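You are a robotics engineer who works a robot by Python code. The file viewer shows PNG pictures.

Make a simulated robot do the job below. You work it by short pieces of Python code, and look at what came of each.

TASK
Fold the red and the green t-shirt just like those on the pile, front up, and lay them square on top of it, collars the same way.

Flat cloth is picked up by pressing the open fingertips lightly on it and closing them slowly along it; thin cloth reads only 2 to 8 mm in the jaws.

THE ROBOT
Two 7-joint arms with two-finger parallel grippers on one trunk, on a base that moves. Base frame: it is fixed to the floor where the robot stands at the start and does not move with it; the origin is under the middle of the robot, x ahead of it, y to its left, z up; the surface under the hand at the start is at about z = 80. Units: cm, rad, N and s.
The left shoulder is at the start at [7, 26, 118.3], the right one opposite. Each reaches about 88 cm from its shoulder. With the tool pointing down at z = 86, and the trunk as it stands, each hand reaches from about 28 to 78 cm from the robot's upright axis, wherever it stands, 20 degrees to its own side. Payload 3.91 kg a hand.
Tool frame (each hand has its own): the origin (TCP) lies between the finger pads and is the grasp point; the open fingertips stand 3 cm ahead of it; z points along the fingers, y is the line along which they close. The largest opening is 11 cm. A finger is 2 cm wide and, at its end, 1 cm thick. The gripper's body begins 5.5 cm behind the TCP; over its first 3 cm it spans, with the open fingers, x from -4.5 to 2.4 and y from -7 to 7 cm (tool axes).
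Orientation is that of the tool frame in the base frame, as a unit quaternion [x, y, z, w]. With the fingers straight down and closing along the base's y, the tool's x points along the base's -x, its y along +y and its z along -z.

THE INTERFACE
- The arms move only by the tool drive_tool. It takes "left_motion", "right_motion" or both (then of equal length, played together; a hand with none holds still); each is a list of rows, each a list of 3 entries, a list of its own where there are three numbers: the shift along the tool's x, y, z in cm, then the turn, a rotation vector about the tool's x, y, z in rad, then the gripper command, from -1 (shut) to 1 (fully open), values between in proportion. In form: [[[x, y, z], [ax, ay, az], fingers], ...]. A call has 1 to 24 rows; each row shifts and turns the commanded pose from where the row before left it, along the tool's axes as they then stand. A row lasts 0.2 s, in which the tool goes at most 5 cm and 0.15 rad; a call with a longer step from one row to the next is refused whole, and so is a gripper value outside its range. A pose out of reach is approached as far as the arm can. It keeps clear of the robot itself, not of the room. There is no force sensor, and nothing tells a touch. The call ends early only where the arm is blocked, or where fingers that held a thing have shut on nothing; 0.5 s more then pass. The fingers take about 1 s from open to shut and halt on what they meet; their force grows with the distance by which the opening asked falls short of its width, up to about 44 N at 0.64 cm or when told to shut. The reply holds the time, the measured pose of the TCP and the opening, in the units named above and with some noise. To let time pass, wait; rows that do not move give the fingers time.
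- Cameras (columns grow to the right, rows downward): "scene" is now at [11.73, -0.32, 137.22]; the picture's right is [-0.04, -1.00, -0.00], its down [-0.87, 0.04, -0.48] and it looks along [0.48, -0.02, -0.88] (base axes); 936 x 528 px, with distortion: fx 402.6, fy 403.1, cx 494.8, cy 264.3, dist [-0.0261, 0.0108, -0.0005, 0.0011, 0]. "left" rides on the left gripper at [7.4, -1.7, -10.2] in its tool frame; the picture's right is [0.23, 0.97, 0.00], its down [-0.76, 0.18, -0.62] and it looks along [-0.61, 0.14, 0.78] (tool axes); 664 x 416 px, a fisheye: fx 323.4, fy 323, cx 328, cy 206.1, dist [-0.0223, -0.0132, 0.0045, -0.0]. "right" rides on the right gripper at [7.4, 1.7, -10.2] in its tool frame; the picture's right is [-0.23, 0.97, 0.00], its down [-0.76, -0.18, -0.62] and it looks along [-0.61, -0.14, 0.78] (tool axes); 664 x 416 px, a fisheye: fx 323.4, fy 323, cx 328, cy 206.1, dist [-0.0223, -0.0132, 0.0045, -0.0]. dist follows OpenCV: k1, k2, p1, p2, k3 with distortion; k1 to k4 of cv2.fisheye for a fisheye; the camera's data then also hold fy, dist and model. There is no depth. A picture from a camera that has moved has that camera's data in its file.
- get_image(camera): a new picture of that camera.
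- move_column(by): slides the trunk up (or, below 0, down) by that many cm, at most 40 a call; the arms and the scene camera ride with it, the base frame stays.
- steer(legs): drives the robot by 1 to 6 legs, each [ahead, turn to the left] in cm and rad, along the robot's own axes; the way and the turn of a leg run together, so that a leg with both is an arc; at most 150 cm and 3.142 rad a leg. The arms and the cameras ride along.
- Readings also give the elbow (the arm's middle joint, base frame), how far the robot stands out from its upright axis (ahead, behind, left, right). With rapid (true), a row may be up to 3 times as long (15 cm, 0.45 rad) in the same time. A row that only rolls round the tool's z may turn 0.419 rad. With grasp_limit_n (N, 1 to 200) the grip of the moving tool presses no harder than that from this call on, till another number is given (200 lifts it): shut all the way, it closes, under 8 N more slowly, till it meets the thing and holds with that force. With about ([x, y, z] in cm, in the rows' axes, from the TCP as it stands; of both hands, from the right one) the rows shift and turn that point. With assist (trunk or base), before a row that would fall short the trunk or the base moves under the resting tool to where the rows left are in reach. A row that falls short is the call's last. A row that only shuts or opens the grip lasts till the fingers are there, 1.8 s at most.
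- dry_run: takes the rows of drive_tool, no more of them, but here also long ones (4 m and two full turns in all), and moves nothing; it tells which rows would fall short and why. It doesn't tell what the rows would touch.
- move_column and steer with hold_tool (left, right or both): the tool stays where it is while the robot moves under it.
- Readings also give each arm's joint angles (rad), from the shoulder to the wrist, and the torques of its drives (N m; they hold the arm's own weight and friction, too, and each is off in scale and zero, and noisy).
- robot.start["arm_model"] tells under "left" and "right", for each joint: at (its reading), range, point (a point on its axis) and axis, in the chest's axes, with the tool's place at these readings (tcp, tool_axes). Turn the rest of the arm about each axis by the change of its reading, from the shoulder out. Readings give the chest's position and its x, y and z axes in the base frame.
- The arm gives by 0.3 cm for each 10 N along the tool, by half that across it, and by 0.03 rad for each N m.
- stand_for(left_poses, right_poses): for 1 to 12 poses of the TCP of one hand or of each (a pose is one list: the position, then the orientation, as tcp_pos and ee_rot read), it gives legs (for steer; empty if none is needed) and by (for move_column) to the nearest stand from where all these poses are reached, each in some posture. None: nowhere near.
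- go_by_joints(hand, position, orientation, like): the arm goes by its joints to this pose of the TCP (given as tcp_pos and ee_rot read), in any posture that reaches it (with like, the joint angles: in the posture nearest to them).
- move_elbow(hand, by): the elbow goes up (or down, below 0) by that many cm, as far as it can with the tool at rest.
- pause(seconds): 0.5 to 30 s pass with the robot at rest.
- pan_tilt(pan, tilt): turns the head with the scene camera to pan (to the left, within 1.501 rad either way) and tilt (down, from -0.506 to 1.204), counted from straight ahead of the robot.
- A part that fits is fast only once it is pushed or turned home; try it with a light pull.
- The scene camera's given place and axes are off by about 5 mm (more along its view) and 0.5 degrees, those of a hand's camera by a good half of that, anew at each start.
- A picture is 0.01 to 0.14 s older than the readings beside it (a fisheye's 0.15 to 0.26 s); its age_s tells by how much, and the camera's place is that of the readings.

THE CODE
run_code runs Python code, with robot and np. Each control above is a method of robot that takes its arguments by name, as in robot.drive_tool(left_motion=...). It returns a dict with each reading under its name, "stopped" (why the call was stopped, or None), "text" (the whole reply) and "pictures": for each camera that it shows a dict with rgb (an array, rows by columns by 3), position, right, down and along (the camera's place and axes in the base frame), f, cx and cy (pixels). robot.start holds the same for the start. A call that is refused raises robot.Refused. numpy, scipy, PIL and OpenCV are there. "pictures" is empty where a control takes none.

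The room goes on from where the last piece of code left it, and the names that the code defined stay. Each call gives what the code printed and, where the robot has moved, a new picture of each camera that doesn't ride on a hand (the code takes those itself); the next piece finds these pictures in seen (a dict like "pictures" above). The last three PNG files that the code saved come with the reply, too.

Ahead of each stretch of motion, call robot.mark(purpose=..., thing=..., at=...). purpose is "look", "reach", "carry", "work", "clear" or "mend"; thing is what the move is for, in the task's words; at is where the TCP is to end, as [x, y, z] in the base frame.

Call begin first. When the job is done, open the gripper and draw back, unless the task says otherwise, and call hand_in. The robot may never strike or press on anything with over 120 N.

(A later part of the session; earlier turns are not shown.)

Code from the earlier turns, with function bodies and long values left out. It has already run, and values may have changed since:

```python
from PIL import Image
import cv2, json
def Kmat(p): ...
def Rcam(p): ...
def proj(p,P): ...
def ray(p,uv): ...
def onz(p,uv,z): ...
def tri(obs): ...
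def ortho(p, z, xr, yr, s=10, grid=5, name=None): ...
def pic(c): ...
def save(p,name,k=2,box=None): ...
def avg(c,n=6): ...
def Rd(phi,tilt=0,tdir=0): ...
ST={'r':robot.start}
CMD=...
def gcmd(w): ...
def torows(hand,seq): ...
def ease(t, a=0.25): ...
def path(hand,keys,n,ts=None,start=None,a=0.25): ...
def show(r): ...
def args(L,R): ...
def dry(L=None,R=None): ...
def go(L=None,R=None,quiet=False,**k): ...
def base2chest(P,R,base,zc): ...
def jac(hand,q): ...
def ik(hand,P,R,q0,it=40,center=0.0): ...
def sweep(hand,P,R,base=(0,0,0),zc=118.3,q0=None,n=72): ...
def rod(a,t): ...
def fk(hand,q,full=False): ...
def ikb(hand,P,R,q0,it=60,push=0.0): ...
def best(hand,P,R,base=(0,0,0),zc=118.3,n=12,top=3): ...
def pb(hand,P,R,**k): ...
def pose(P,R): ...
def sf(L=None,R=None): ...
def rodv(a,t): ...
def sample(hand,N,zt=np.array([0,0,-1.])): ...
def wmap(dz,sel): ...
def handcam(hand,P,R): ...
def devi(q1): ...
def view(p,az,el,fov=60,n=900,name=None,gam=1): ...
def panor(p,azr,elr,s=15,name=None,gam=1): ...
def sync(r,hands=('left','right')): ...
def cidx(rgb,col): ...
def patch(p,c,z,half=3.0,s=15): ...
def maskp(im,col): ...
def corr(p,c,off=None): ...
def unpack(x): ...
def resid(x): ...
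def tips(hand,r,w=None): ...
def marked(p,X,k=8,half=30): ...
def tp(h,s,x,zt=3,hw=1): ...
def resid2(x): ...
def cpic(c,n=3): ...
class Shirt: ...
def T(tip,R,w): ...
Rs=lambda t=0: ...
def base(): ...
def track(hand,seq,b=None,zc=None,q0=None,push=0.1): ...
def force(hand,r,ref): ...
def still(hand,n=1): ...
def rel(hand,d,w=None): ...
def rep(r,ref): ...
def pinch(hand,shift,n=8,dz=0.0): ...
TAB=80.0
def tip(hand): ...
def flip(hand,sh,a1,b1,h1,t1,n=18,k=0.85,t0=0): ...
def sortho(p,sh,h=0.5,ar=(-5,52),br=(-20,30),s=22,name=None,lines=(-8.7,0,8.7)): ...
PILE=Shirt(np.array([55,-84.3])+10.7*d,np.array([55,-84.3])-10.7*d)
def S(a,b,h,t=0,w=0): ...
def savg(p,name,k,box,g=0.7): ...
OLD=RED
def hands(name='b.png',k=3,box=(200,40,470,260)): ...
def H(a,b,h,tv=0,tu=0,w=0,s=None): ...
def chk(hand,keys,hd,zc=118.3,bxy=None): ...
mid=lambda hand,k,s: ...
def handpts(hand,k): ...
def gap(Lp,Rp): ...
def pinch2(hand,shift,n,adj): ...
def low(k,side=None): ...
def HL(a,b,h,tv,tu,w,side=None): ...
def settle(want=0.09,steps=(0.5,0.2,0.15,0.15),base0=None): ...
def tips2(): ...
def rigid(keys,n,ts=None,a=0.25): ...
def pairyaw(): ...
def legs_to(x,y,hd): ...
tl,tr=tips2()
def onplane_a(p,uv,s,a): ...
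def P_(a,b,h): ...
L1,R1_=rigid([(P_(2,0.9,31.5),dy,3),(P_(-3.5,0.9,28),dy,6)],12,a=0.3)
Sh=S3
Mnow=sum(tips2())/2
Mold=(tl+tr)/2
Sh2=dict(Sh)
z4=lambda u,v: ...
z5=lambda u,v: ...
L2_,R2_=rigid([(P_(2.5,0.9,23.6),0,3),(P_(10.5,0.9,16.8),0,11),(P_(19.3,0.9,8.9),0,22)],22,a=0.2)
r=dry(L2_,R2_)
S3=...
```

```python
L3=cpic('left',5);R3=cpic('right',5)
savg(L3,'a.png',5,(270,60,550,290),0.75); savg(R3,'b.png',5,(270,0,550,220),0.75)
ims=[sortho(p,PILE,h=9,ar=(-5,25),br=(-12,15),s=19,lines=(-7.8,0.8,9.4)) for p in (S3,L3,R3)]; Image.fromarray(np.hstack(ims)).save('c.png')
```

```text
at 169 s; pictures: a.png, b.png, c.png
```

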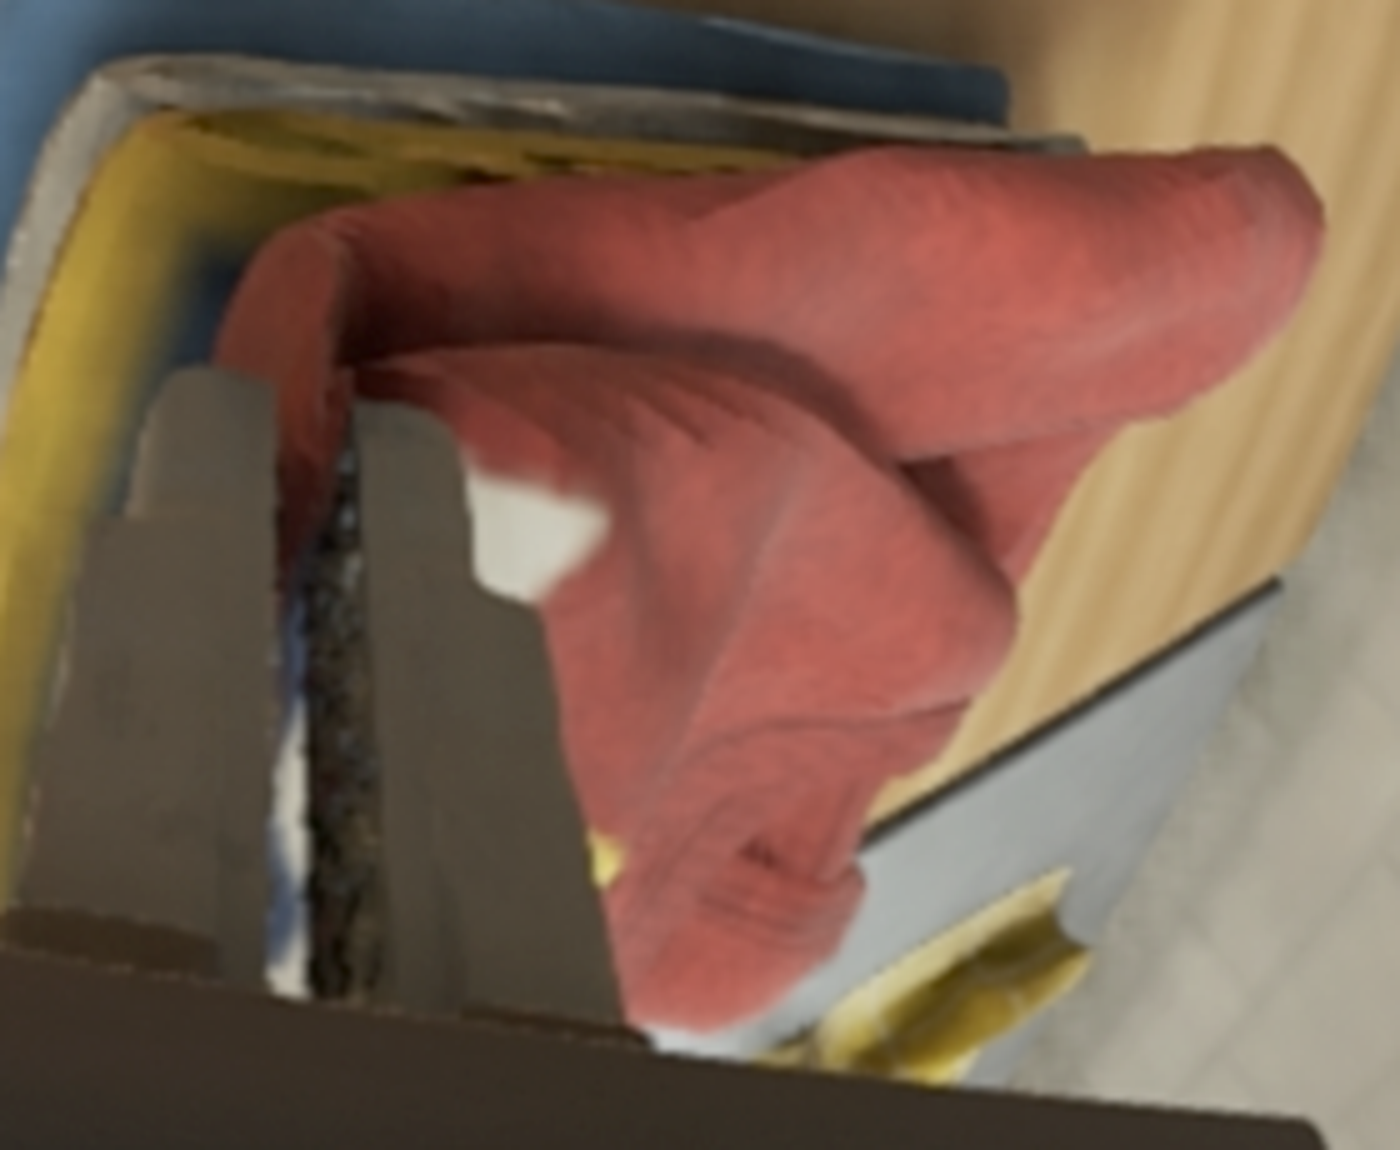

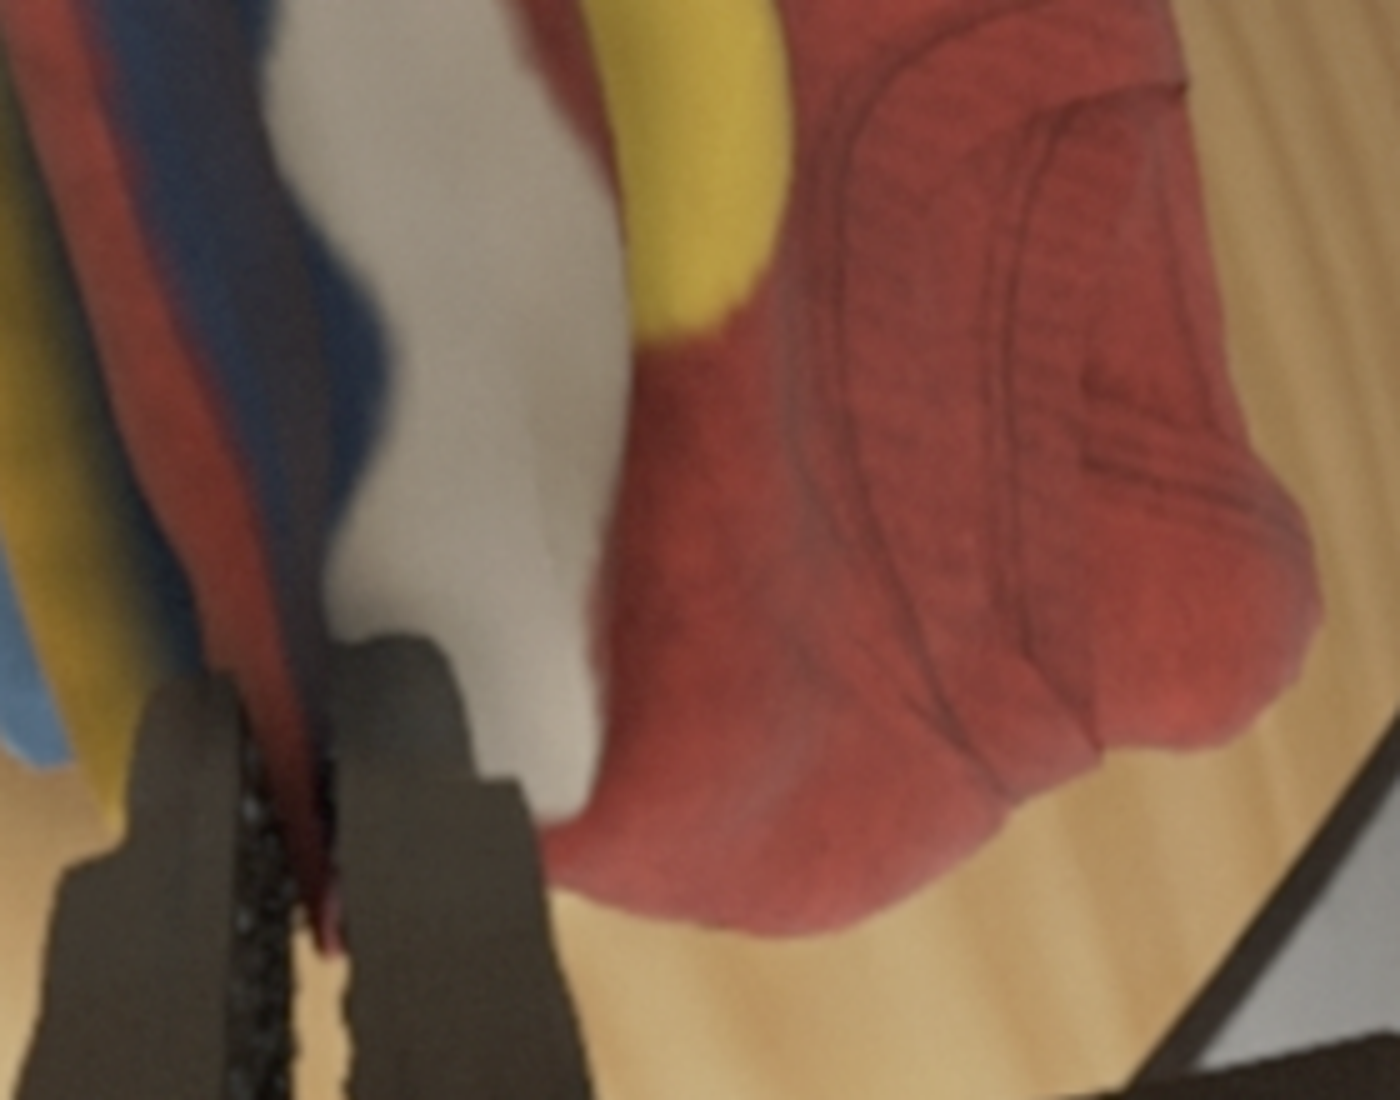

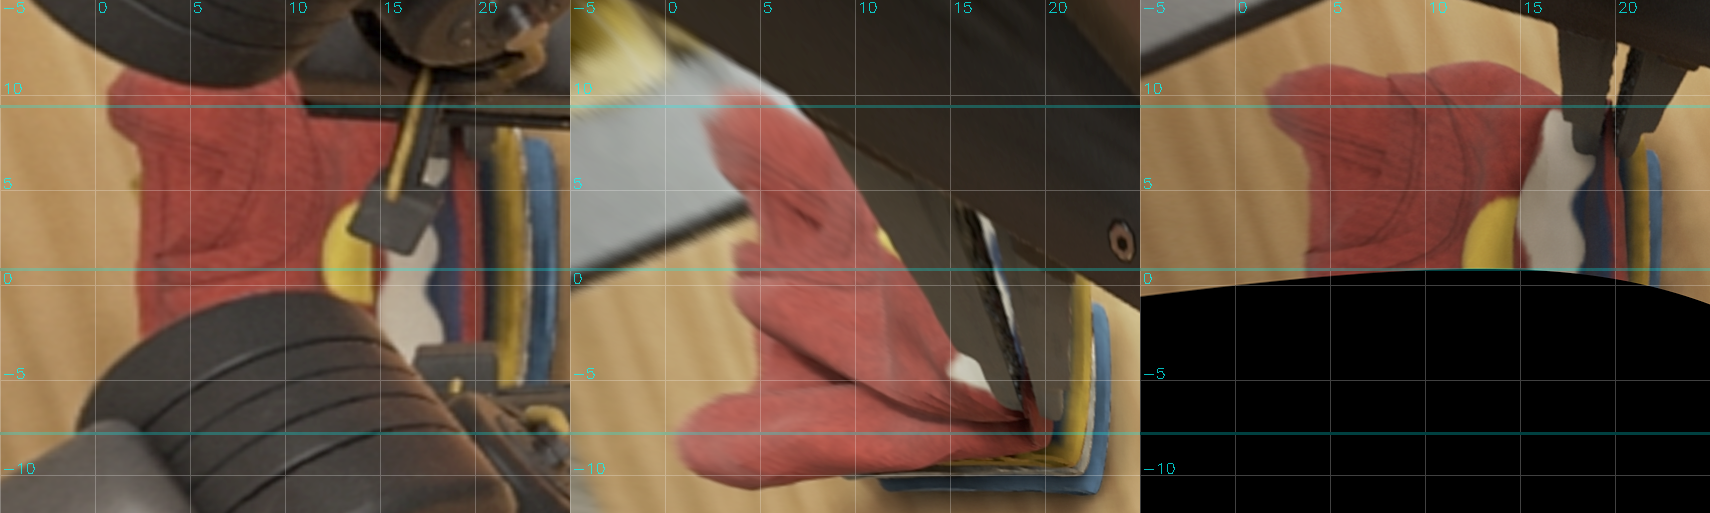

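```python
robot.mark(purpose='mend',thing='red t-shirt: free the tuck caught in the right jaws',at=(CMD['right'][0]-[0,0,0.6]).round(1).tolist())
Lp=path('left',[rel('left',[0,0,-0.4])],3); Rp=path('right',[rel('right',[0,0,-0.6])],3)
k=Rp[-1]; Rp+=[(k[0],k[1],w) for w in (1.0,1.5,2.0,2.0)]; Lp+=[Lp[-1]]*4
go(Lp,Rp); R3=cpic('right',4); savg(R3,'b.png',5,(240,0,520,220),0.65)
```

```text
left [47.6, -75.19, 91.2] err [-0.03  0.01  0.09] [0.004 0.001 0.004] w 0.55 q [1.749, -0.11, -2.241, 2.334, -1.241, -0.726, 2.431] tau [21.98, 1.86, 7.3, 1.3, -0.58, -0.05, -0.11] elb [55.7, -65.8, 129.2]
right [42.81, -88.85, 90.88] err [ 0.   -0.02 -0.01] [ 0.002  0.005 -0.004] w 2.04 q [1.709, 0.045, -2.231, 2.334, -1.026, -0.859, -1.049] tau [17.85, 1.77, 4.3, 2.42, -0.11, -0.28, 0.24] elb [40.7, -108.0, 127.8]
t 170.4 stopped None base [7.5, -68.51, -0.356] chest [7.55, -68.66, 124.49] out [52.0, 28.0, 32.0, 34.0]
at 171 s; pictures: scene, b.png
```

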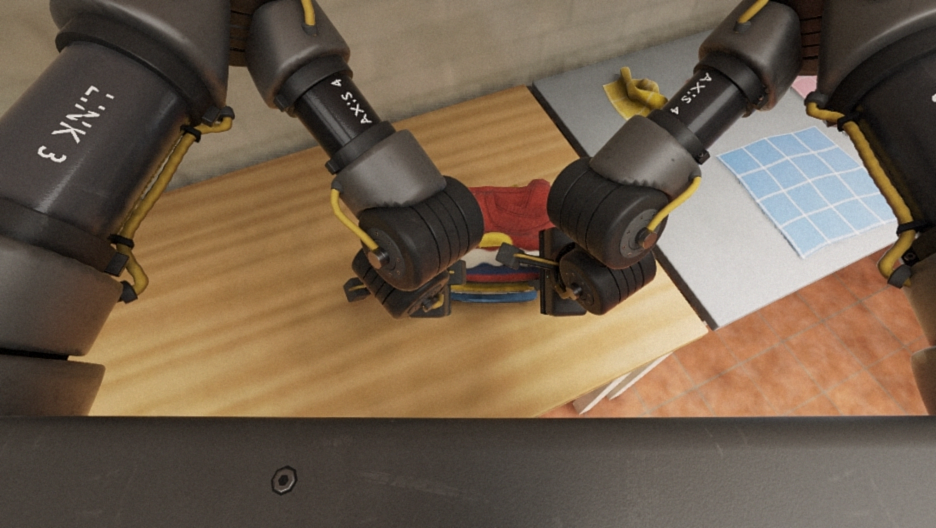

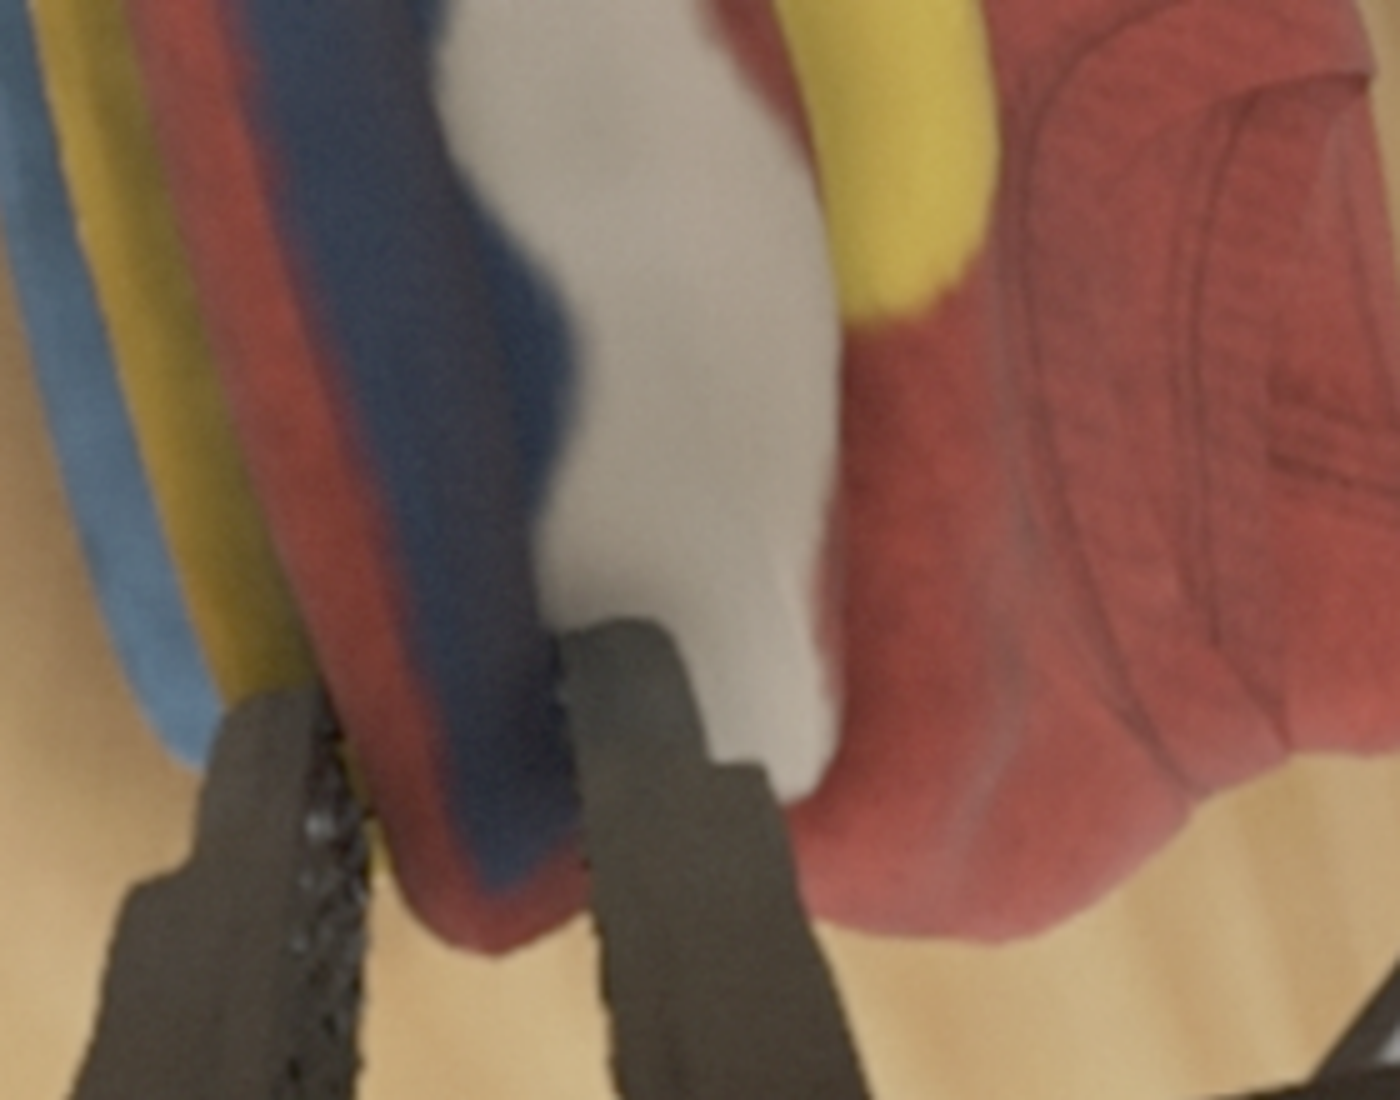

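```python
k=CMD['right']; p=k[0]-k[1].apply([0,0,0.9])
Rp=[(k[0]+(p-k[0])*s,k[1],2.0) for s in (0.5,1,1)]+[(p,k[1],w) for w in (1.3,0.6,0,0)]
robot.mark(purpose='mend',thing='red t-shirt: regrip the crest of the fold',at=p.round(1).tolist())
r=go(None,Rp); R3=cpic('right',3); savg(R3,'b.png',5,(240,0,520,220),0.65)
```

```text
left [47.64, -75.14, 91.15] err [0.01 0.06 0.04] [0.004 0.001 0.004] w 0.55 q [1.749, -0.106, -2.243, 2.334, -1.239, -0.728, 2.428] tau [21.75, 1.24, 7.0, 1.31, -0.65, -0.02, -0.16] elb [55.7, -65.7, 129.2]
right [42.37, -88.88, 91.63] err [ 0.02  0.02 -0.04] [ 0.003  0.006 -0.002] w 0.52 q [1.731, 0.033, -2.229, 2.363, -1.045, -0.855, -1.002] tau [17.39, 1.82, 4.12, 2.28, -0.1, -0.31, 0.22] elb [40.8, -107.5, 128.7]
t 173.9 stopped None base [7.5, -68.51, -0.356] chest [7.56, -68.67, 124.49] out [52.0, 28.0, 32.0, 33.0]
at 174 s; pictures: scene, b.png
```

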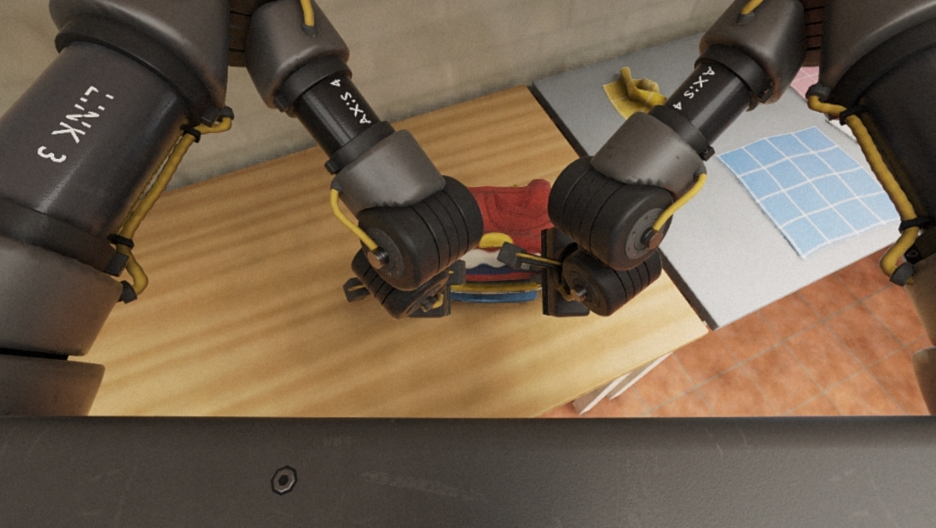

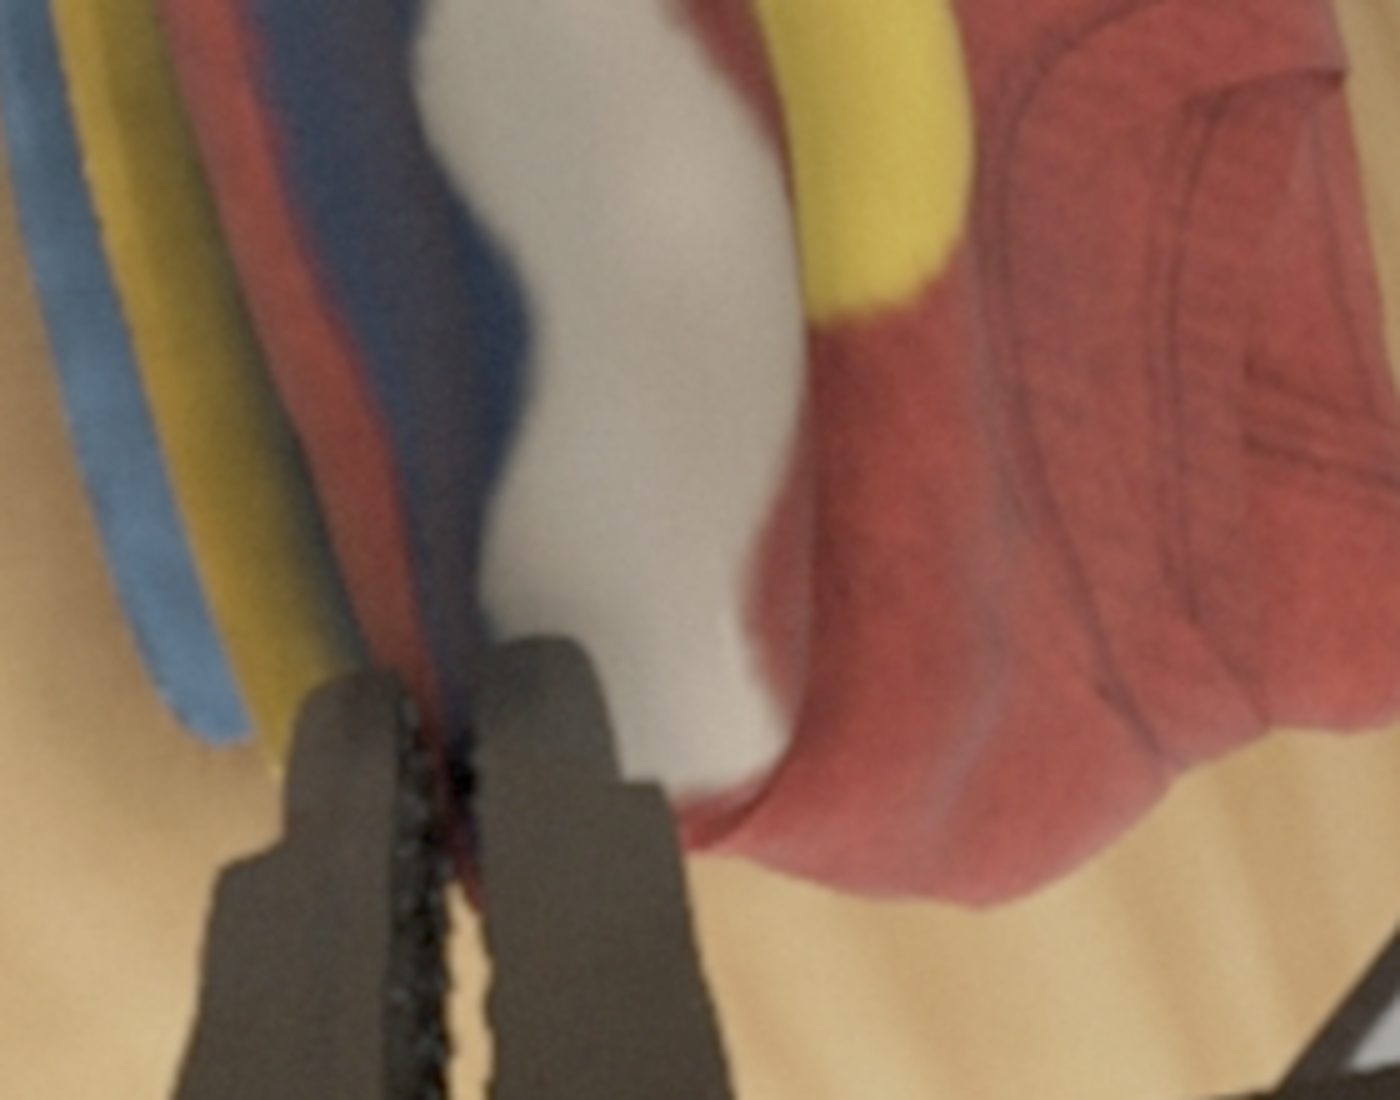

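```python
Lp,Rp=rigid([(P_(11,0.9,17.5),0,-10),(P_(3.5,0.9,25.5),0,-22),(P_(0,0.9,32),0,-28)],20,a=0.2)
r=dry(Lp,Rp)
if 'every row' in r['text']:
    robot.mark(purpose='mend',thing='red t-shirt: let it hang so the tuck falls out',at=Lp[-1][0].round(1).tolist())
    go(Lp,Rp); S3=cpic('scene',4);L3=cpic('left',2);R3=cpic('right',2); hands(k=1.3,box=(0,0,664,416)); savg(S3,'a.png',5,(380,10,620,270),0.8)
```

```text
left_motion max step 2.03 0.039
right_motion max step 2.04 0.039
every row is in reach
left [67.27, -81.99, 114.81] err [0.05 0.08 0.1 ] [-0.005 -0.    -0.003] w 0.55 q [2.108, 0.068, -2.091, 1.223, -1.206, 0.698, 1.176] tau [29.1, 3.56, 7.96, -3.32, -0.08, 0.3, -0.09] elb [54.4, -58.5, 142.5]
right [62.19, -95.8, 115.2] err [0.01 0.06 0.03] [-0.003  0.005 -0.   ] w 0.52 q [2.093, 0.143, -2.046, 1.279, -1.056, 0.71, -1.895] tau [22.33, 2.15, 5.05, -3.54, 0.39, 0.4, 0.21] elb [35.5, -109.6, 142.1]
t 179.0 stopped None base [7.5, -68.51, -0.356] chest [7.56, -68.65, 124.45] out [66.0, 28.0, 34.0, 37.0]
at 180 s; pictures: scene, b.png, a.png
```

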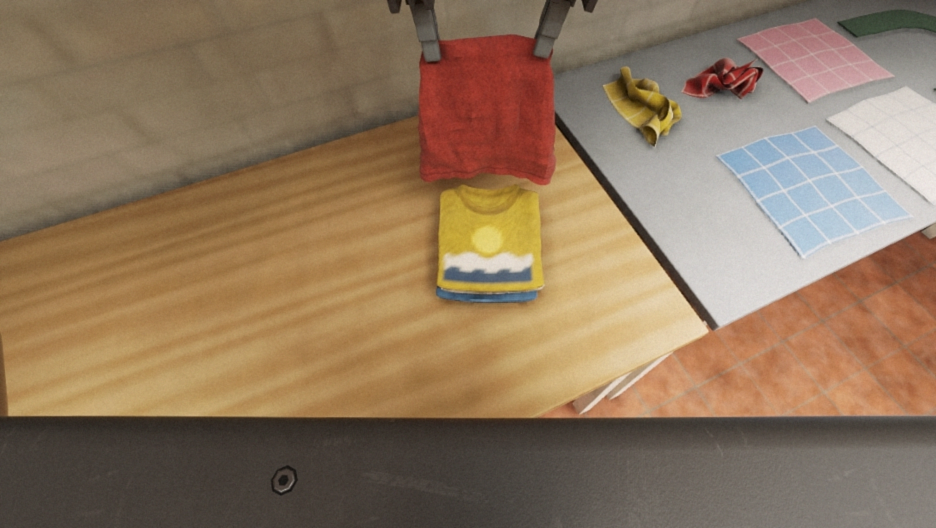

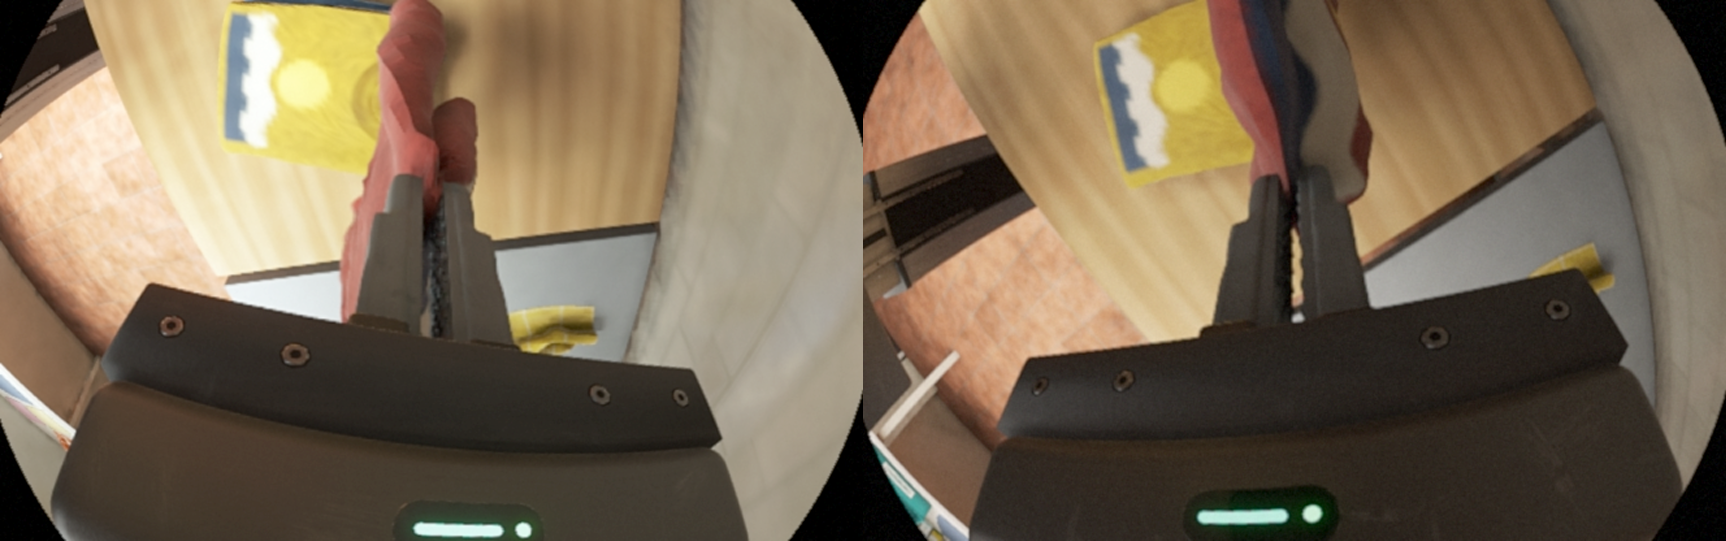

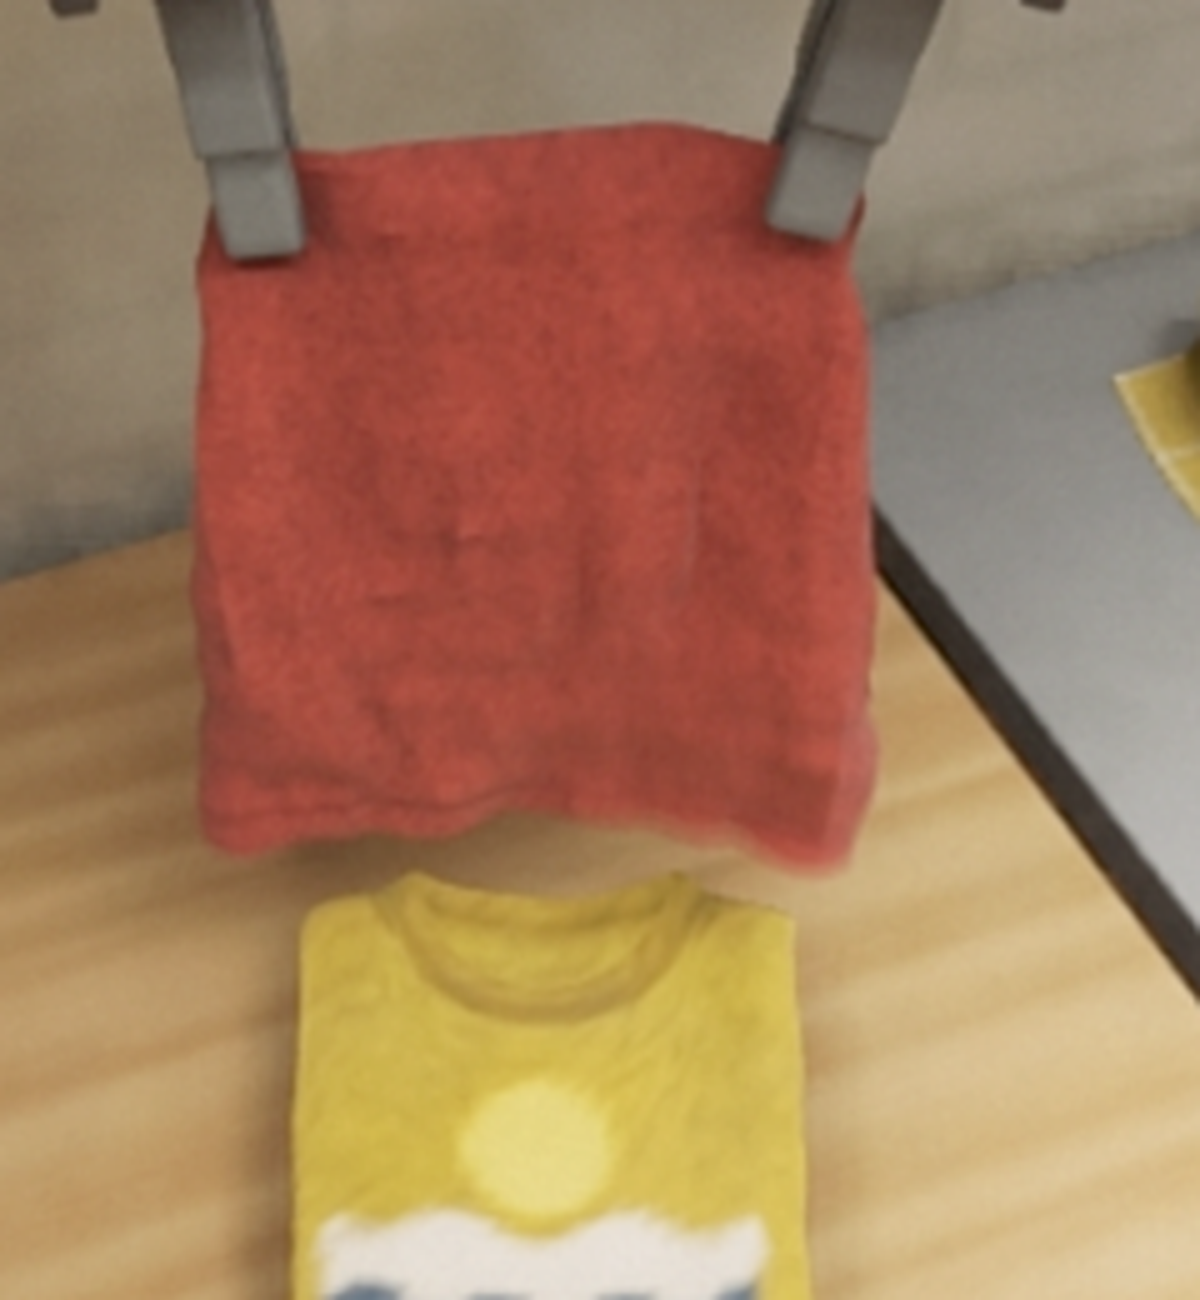

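```python
S3=cpic('scene',4);L3=cpic('left',3);R3=cpic('right',3)
def vortho(p,s,a,br=(-15,17),hr=(5,38),k=20):
    B,Hh=np.meshgrid(np.arange(br[0],br[1],1/k),np.arange(hr[1],hr[0],-1/k))
    W=np.c_[s.N+a*s.u+B.reshape(-1,1)*s.v,TAB+Hh.ravel()]; uv=proj(p,W).astype(np.float32)
    im=cv2.remap(p['rgb'],uv[:,0].reshape(B.shape),uv[:,1].reshape(B.shape),cv2.INTER_CUBIC); im=(255*(im/255.)**.75).astype(np.uint8); ov=im.copy()
    for b in range(br[0],br[1],5): c=int((b-br[0])*k); cv2.line(ov,(c,0),(c,9999),(255,255,255)); cv2.putText(im,str(b),(c+2,12),0,.5,(0,255,255))
    for h in range(hr[0],hr[1],5): c=int((hr[1]-h)*k); cv2.line(ov,(0,c),(9999,c),(255,255,255)); cv2.putText(im,str(h),(2,c-2),0,.5,(0,255,255))
    return cv2.addWeighted(ov,.25,im,.75,0)
Image.fromarray(vortho(S3,PILE,1.8,k=26)).save('a.png'); savg(L3,'b.png',5,(220,0,440,260),0.75)
print([PILE.ab(t).round(1) for t in tips2()],[t[2]-TAB for t in tips2()])
```

```text
[array([-0.1, -5.9]), array([0.1, 7.7])] [np.float64(31.72565953003418), np.float64(32.27434046996579)]
at 181 s; pictures: a.png, b.png
```

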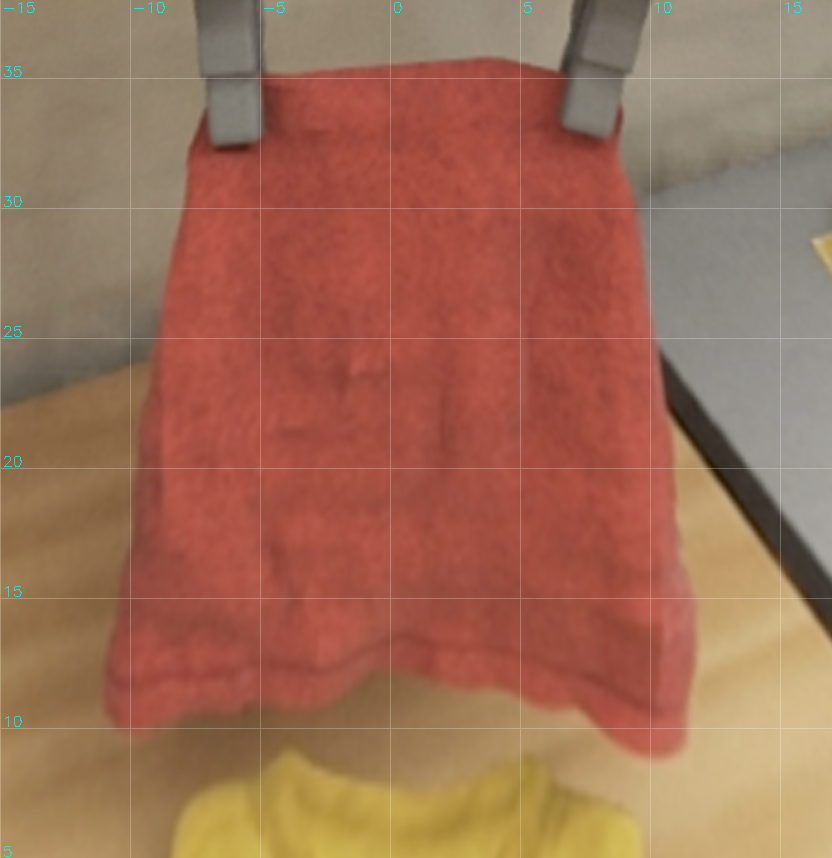

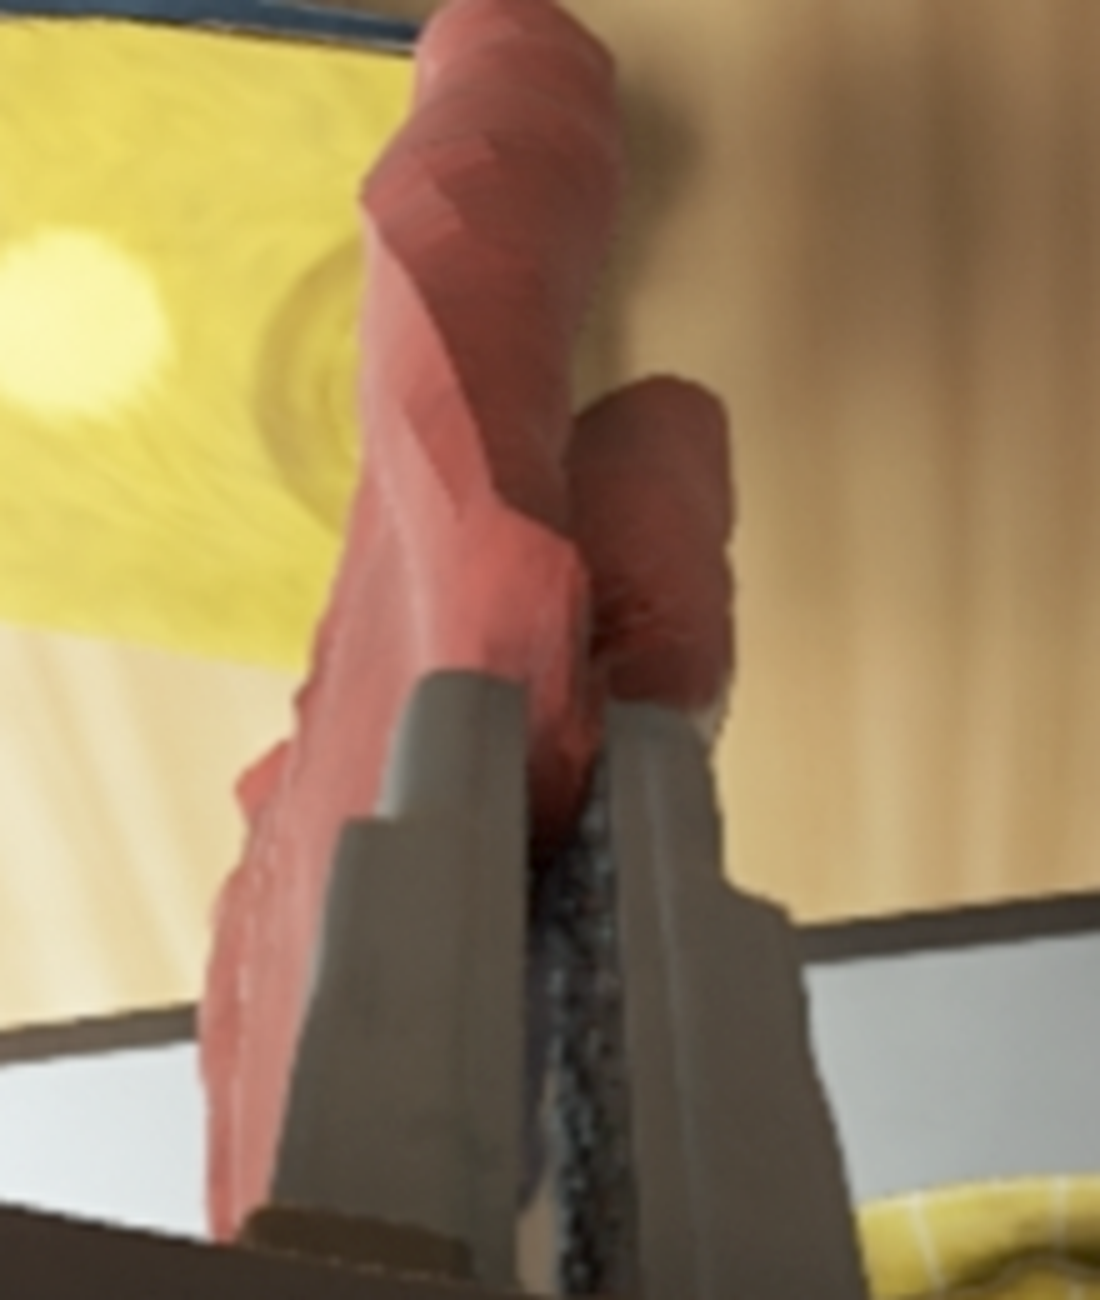

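```python
Lp,Rp=rigid([(P_(13,1.5,34),0,0)],12,a=0.35)
r=dry(Lp,Rp)
if 'every row' in r['text']:
    robot.mark(purpose='mend',thing='red t-shirt: back to the table to refold the hem',at=[55,-22,117])
    go(Lp,Rp,quiet=True)
    bx,by,h0=base(); x,y,hd=6.3,-29,np.radians(-3)
    a=np.arctan2(by-y,bx-x); lg=[[0,float(a-h0)+0.02],[-float(np.hypot(x-bx,y-by)),0],[0,float(hd-a)-0.01]]; print(lg)
    r=robot.steer(legs=lg); sync(r); show(r)
```

```text
left_motion max step 1.69 0.0
right_motion max step 1.69 0.0
every row is in reach
[[0, -1.1633047250911774], [-39.6996838778346, 0], [0, 1.4769448475313476]]
left [53.19, -23.62, 116.78] err [0. 0. 0.] [0. 0. 0.] w 0.52 q [2.185, 0.253, -1.824, 1.829, -1.222, 0.55, 1.639] tau [24.16, 2.59, 9.83, -2.29, 0.03, 0.26, -0.11] elb [44.6, 1.9, 145.4]
right [52.65, -38.36, 117.14] err [0. 0. 0.] [0. 0. 0.] w 0.48 q [2.175, 0.36, -1.829, 1.887, -1.059, 0.525, -1.497] tau [18.51, 1.31, 6.41, -2.68, 0.67, 0.19, 0.15] elb [41.1, -67.1, 144.6]
t 192.5 stopped None base [4.65, -28.87, -0.044] chest [5.29, -29.09, 124.51] out [53.0, 28.0, 39.0, 43.0]
at 193 s; pictures: scene
```

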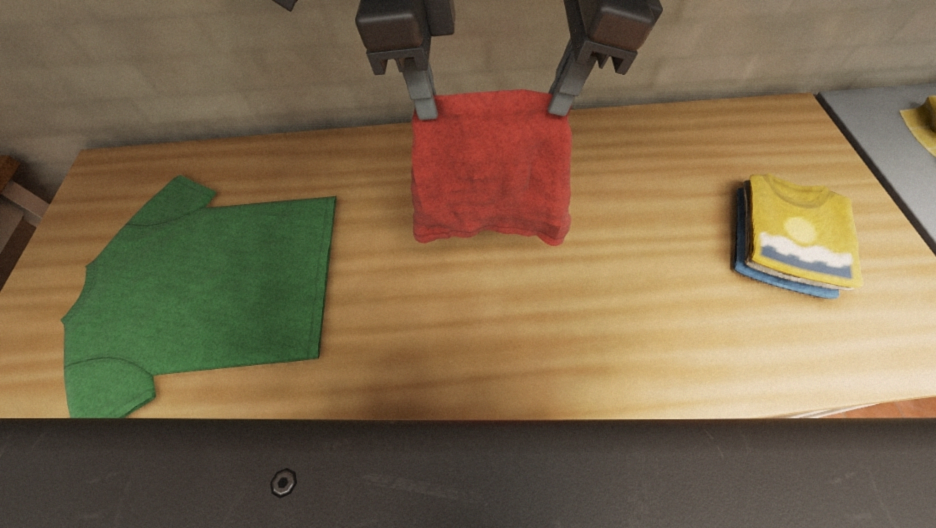

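```python
show(ST['r'])
N0=np.array([49.5,-15.5]); sh=Shirt(N0,N0+44.5*OLD.u)
dyaw=sh.au-pairyaw(); print(dyaw)
La,Ra=rigid([(sh.w(5,0,31),dyaw*0.85,-10),(sh.w(-1,0,25),dyaw,-20)],22,ts=[0.68,1],a=0.2)
save_cmd={h:list(CMD[h]) for h in CMD}
CMD['left']=list(La[-1]);CMD['right']=list(Ra[-1])
Lb,Rb=rigid([(sh.w(4.5,0,19.5),0,0),(sh.w(13,0,11),0,3),(sh.w(20.5,0,2.8),0,3)],20,a=0.2)
CMD.update(save_cmd)
r=dry(La,Ra)
idx=[7,14,21,27,34,41]
r=dry([(La+Lb)[i] for i in idx],[(Ra+Rb)[i] for i in idx])
for h,k in (('left',La+Lb),('right',Ra+Rb)): print(h,' '.join(f'{e:.1f}/{m:.2f}j{j}' for e,m,j,q in track(h,[k[i] for i in idx])))
```

```text
left [53.19, -23.62, 116.78] err [0. 0. 0.] [0. 0. 0.] w 0.52 q [2.185, 0.253, -1.824, 1.829, -1.222, 0.55, 1.639] tau [24.16, 2.59, 9.83, -2.29, 0.03, 0.26, -0.11] elb [44.6, 1.9, 145.4]
right [52.65, -38.36, 117.14] err [0. 0. 0.] [0. 0. 0.] w 0.48 q [2.175, 0.36, -1.829, 1.887, -1.059, 0.525, -1.497] tau [18.51, 1.31, 6.41, -2.68, 0.67, 0.19, 0.15] elb [41.1, -67.1, 144.6]
t 192.5 stopped None base [4.65, -28.87, -0.044] chest [5.29, -29.09, 124.51] out [53.0, 28.0, 39.0, 43.0]
-84.2039913653306
left_motion max step 1.42 0.131
right_motion max step 1.75 0.131
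every row is in reach
left_motion max step 13.39 0.749
right_motion max step 13.38 0.749
left hand would fall short: row 6 (row 6: joint 2, 5 at its end (1 is at the shoulder); short by 5.6 cm and 0.0 rad; no clear posture reaches the last pose from here; it does with the base 20.0 cm ahead and 0.0 to the left; it does with the tool turned by [-0.262, -0.017, 0.017] rad about the base axes; with assist the robot looks for a place from which the rows are in reach)
left 0.0/0.42j3 0.0/0.31j3 0.0/0.25j3 0.0/0.27j3 0.0/0.07j2 11.5/0.00j2
right 0.0/0.38j4 0.0/0.31j2 0.0/0.17j2 0.0/0.27j2 0.0/0.27j4 0.0/0.31j4
at 194 s; pictures: scene
```

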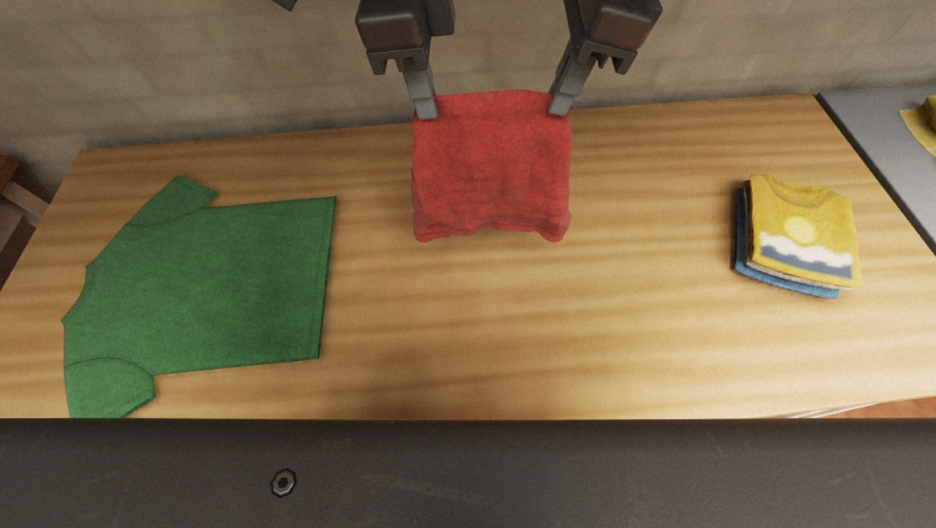

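```python
N0=np.array([49.5,-14.2]); sh=Shirt(N0,N0+44.5*OLD.u)
La,Ra=rigid([(sh.w(5,0,31),dyaw*0.85,-10),(sh.w(-1,0,25),dyaw,-20)],22,ts=[0.68,1],a=0.2)
save_cmd={h:list(CMD[h]) for h in CMD}
CMD['left']=list(La[-1]);CMD['right']=list(Ra[-1])
Lb,Rb=rigid([(sh.w(4.5,0,19.5),0,2),(sh.w(13,0,11),0,10),(sh.w(20.8,0,2.6),0,19)],20,a=0.2)
CMD.update(save_cmd)
r1=dry(La,Ra); r=dry([(La+Lb)[i] for i in idx],[(Ra+Rb)[i] for i in idx])
for h,k in (('left',La+Lb),('right',Ra+Rb)): print(h,' '.join(f'{e:.1f}/{m:.2f}j{j}' for e,m,j,q in track(h,[k[i] for i in idx])))
if 'every row' in r['text'] and 'every row' in r1['text']:
    robot.mark(purpose='mend',thing='red t-shirt: lay it on the table, chest down, to refold the hem',at=Lb[-1][0].round(1).tolist())
    go(La,Ra,quiet=True); r=dry(Lb,Rb)
    if 'every row' in r['text']:
        go(Lb,Rb)
    S3=cpic('scene',3);L3=cpic('left',2);R3=cpic('right',2); hands(k=1.3,box=(0,0,664,416)); sortho(S3,sh,h=1.5,ar=(-8,30),br=(-15,16),s=24,name='a.png')
```

```text
left_motion max step 1.42 0.131
right_motion max step 1.79 0.131
every row is in reach
left_motion max step 13.29 0.749
right_motion max step 13.26 0.749
every row is in reach
left 0.0/0.42j3 0.0/0.30j3 0.0/0.24j3 0.0/0.28j3 0.0/0.25j2 0.0/0.17j2
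right 0.0/0.40j4 0.0/0.28j2 0.0/0.15j2 0.0/0.22j2 0.0/0.29j2 0.0/0.34j2
left_motion max step 1.93 0.027
right_motion max step 1.93 0.027
every row is in reach
left [57.87, -34.54, 85.41] err [-0.06  0.01  0.02] [ 0.001 -0.004  0.004] w 0.52 q [1.553, -0.23, -2.136, 1.082, -1.084, 0.318, -0.077] tau [28.83, -0.17, 8.29, -0.25, 0.05, 0.13, -0.18] elb [49.1, -16.1, 122.2]
right [43.27, -35.52, 85.72] err [ 0.06 -0.    0.02] [ 0.005  0.002 -0.001] w 0.44 q [1.623, -0.066, -2.197, 2.115, -1.079, -0.511, 0.433] tau [17.75, 1.57, 4.7, 1.92, -0.18, 0.14, 0.16] elb [48.9, -51.9, 124.7]
t 203.1 stopped None base [4.65, -28.87, -0.044] chest [5.28, -29.01, 124.5] out [64.0, 28.0, 33.0, 32.0]
at 204 s; pictures: scene, b.png, a.png
```

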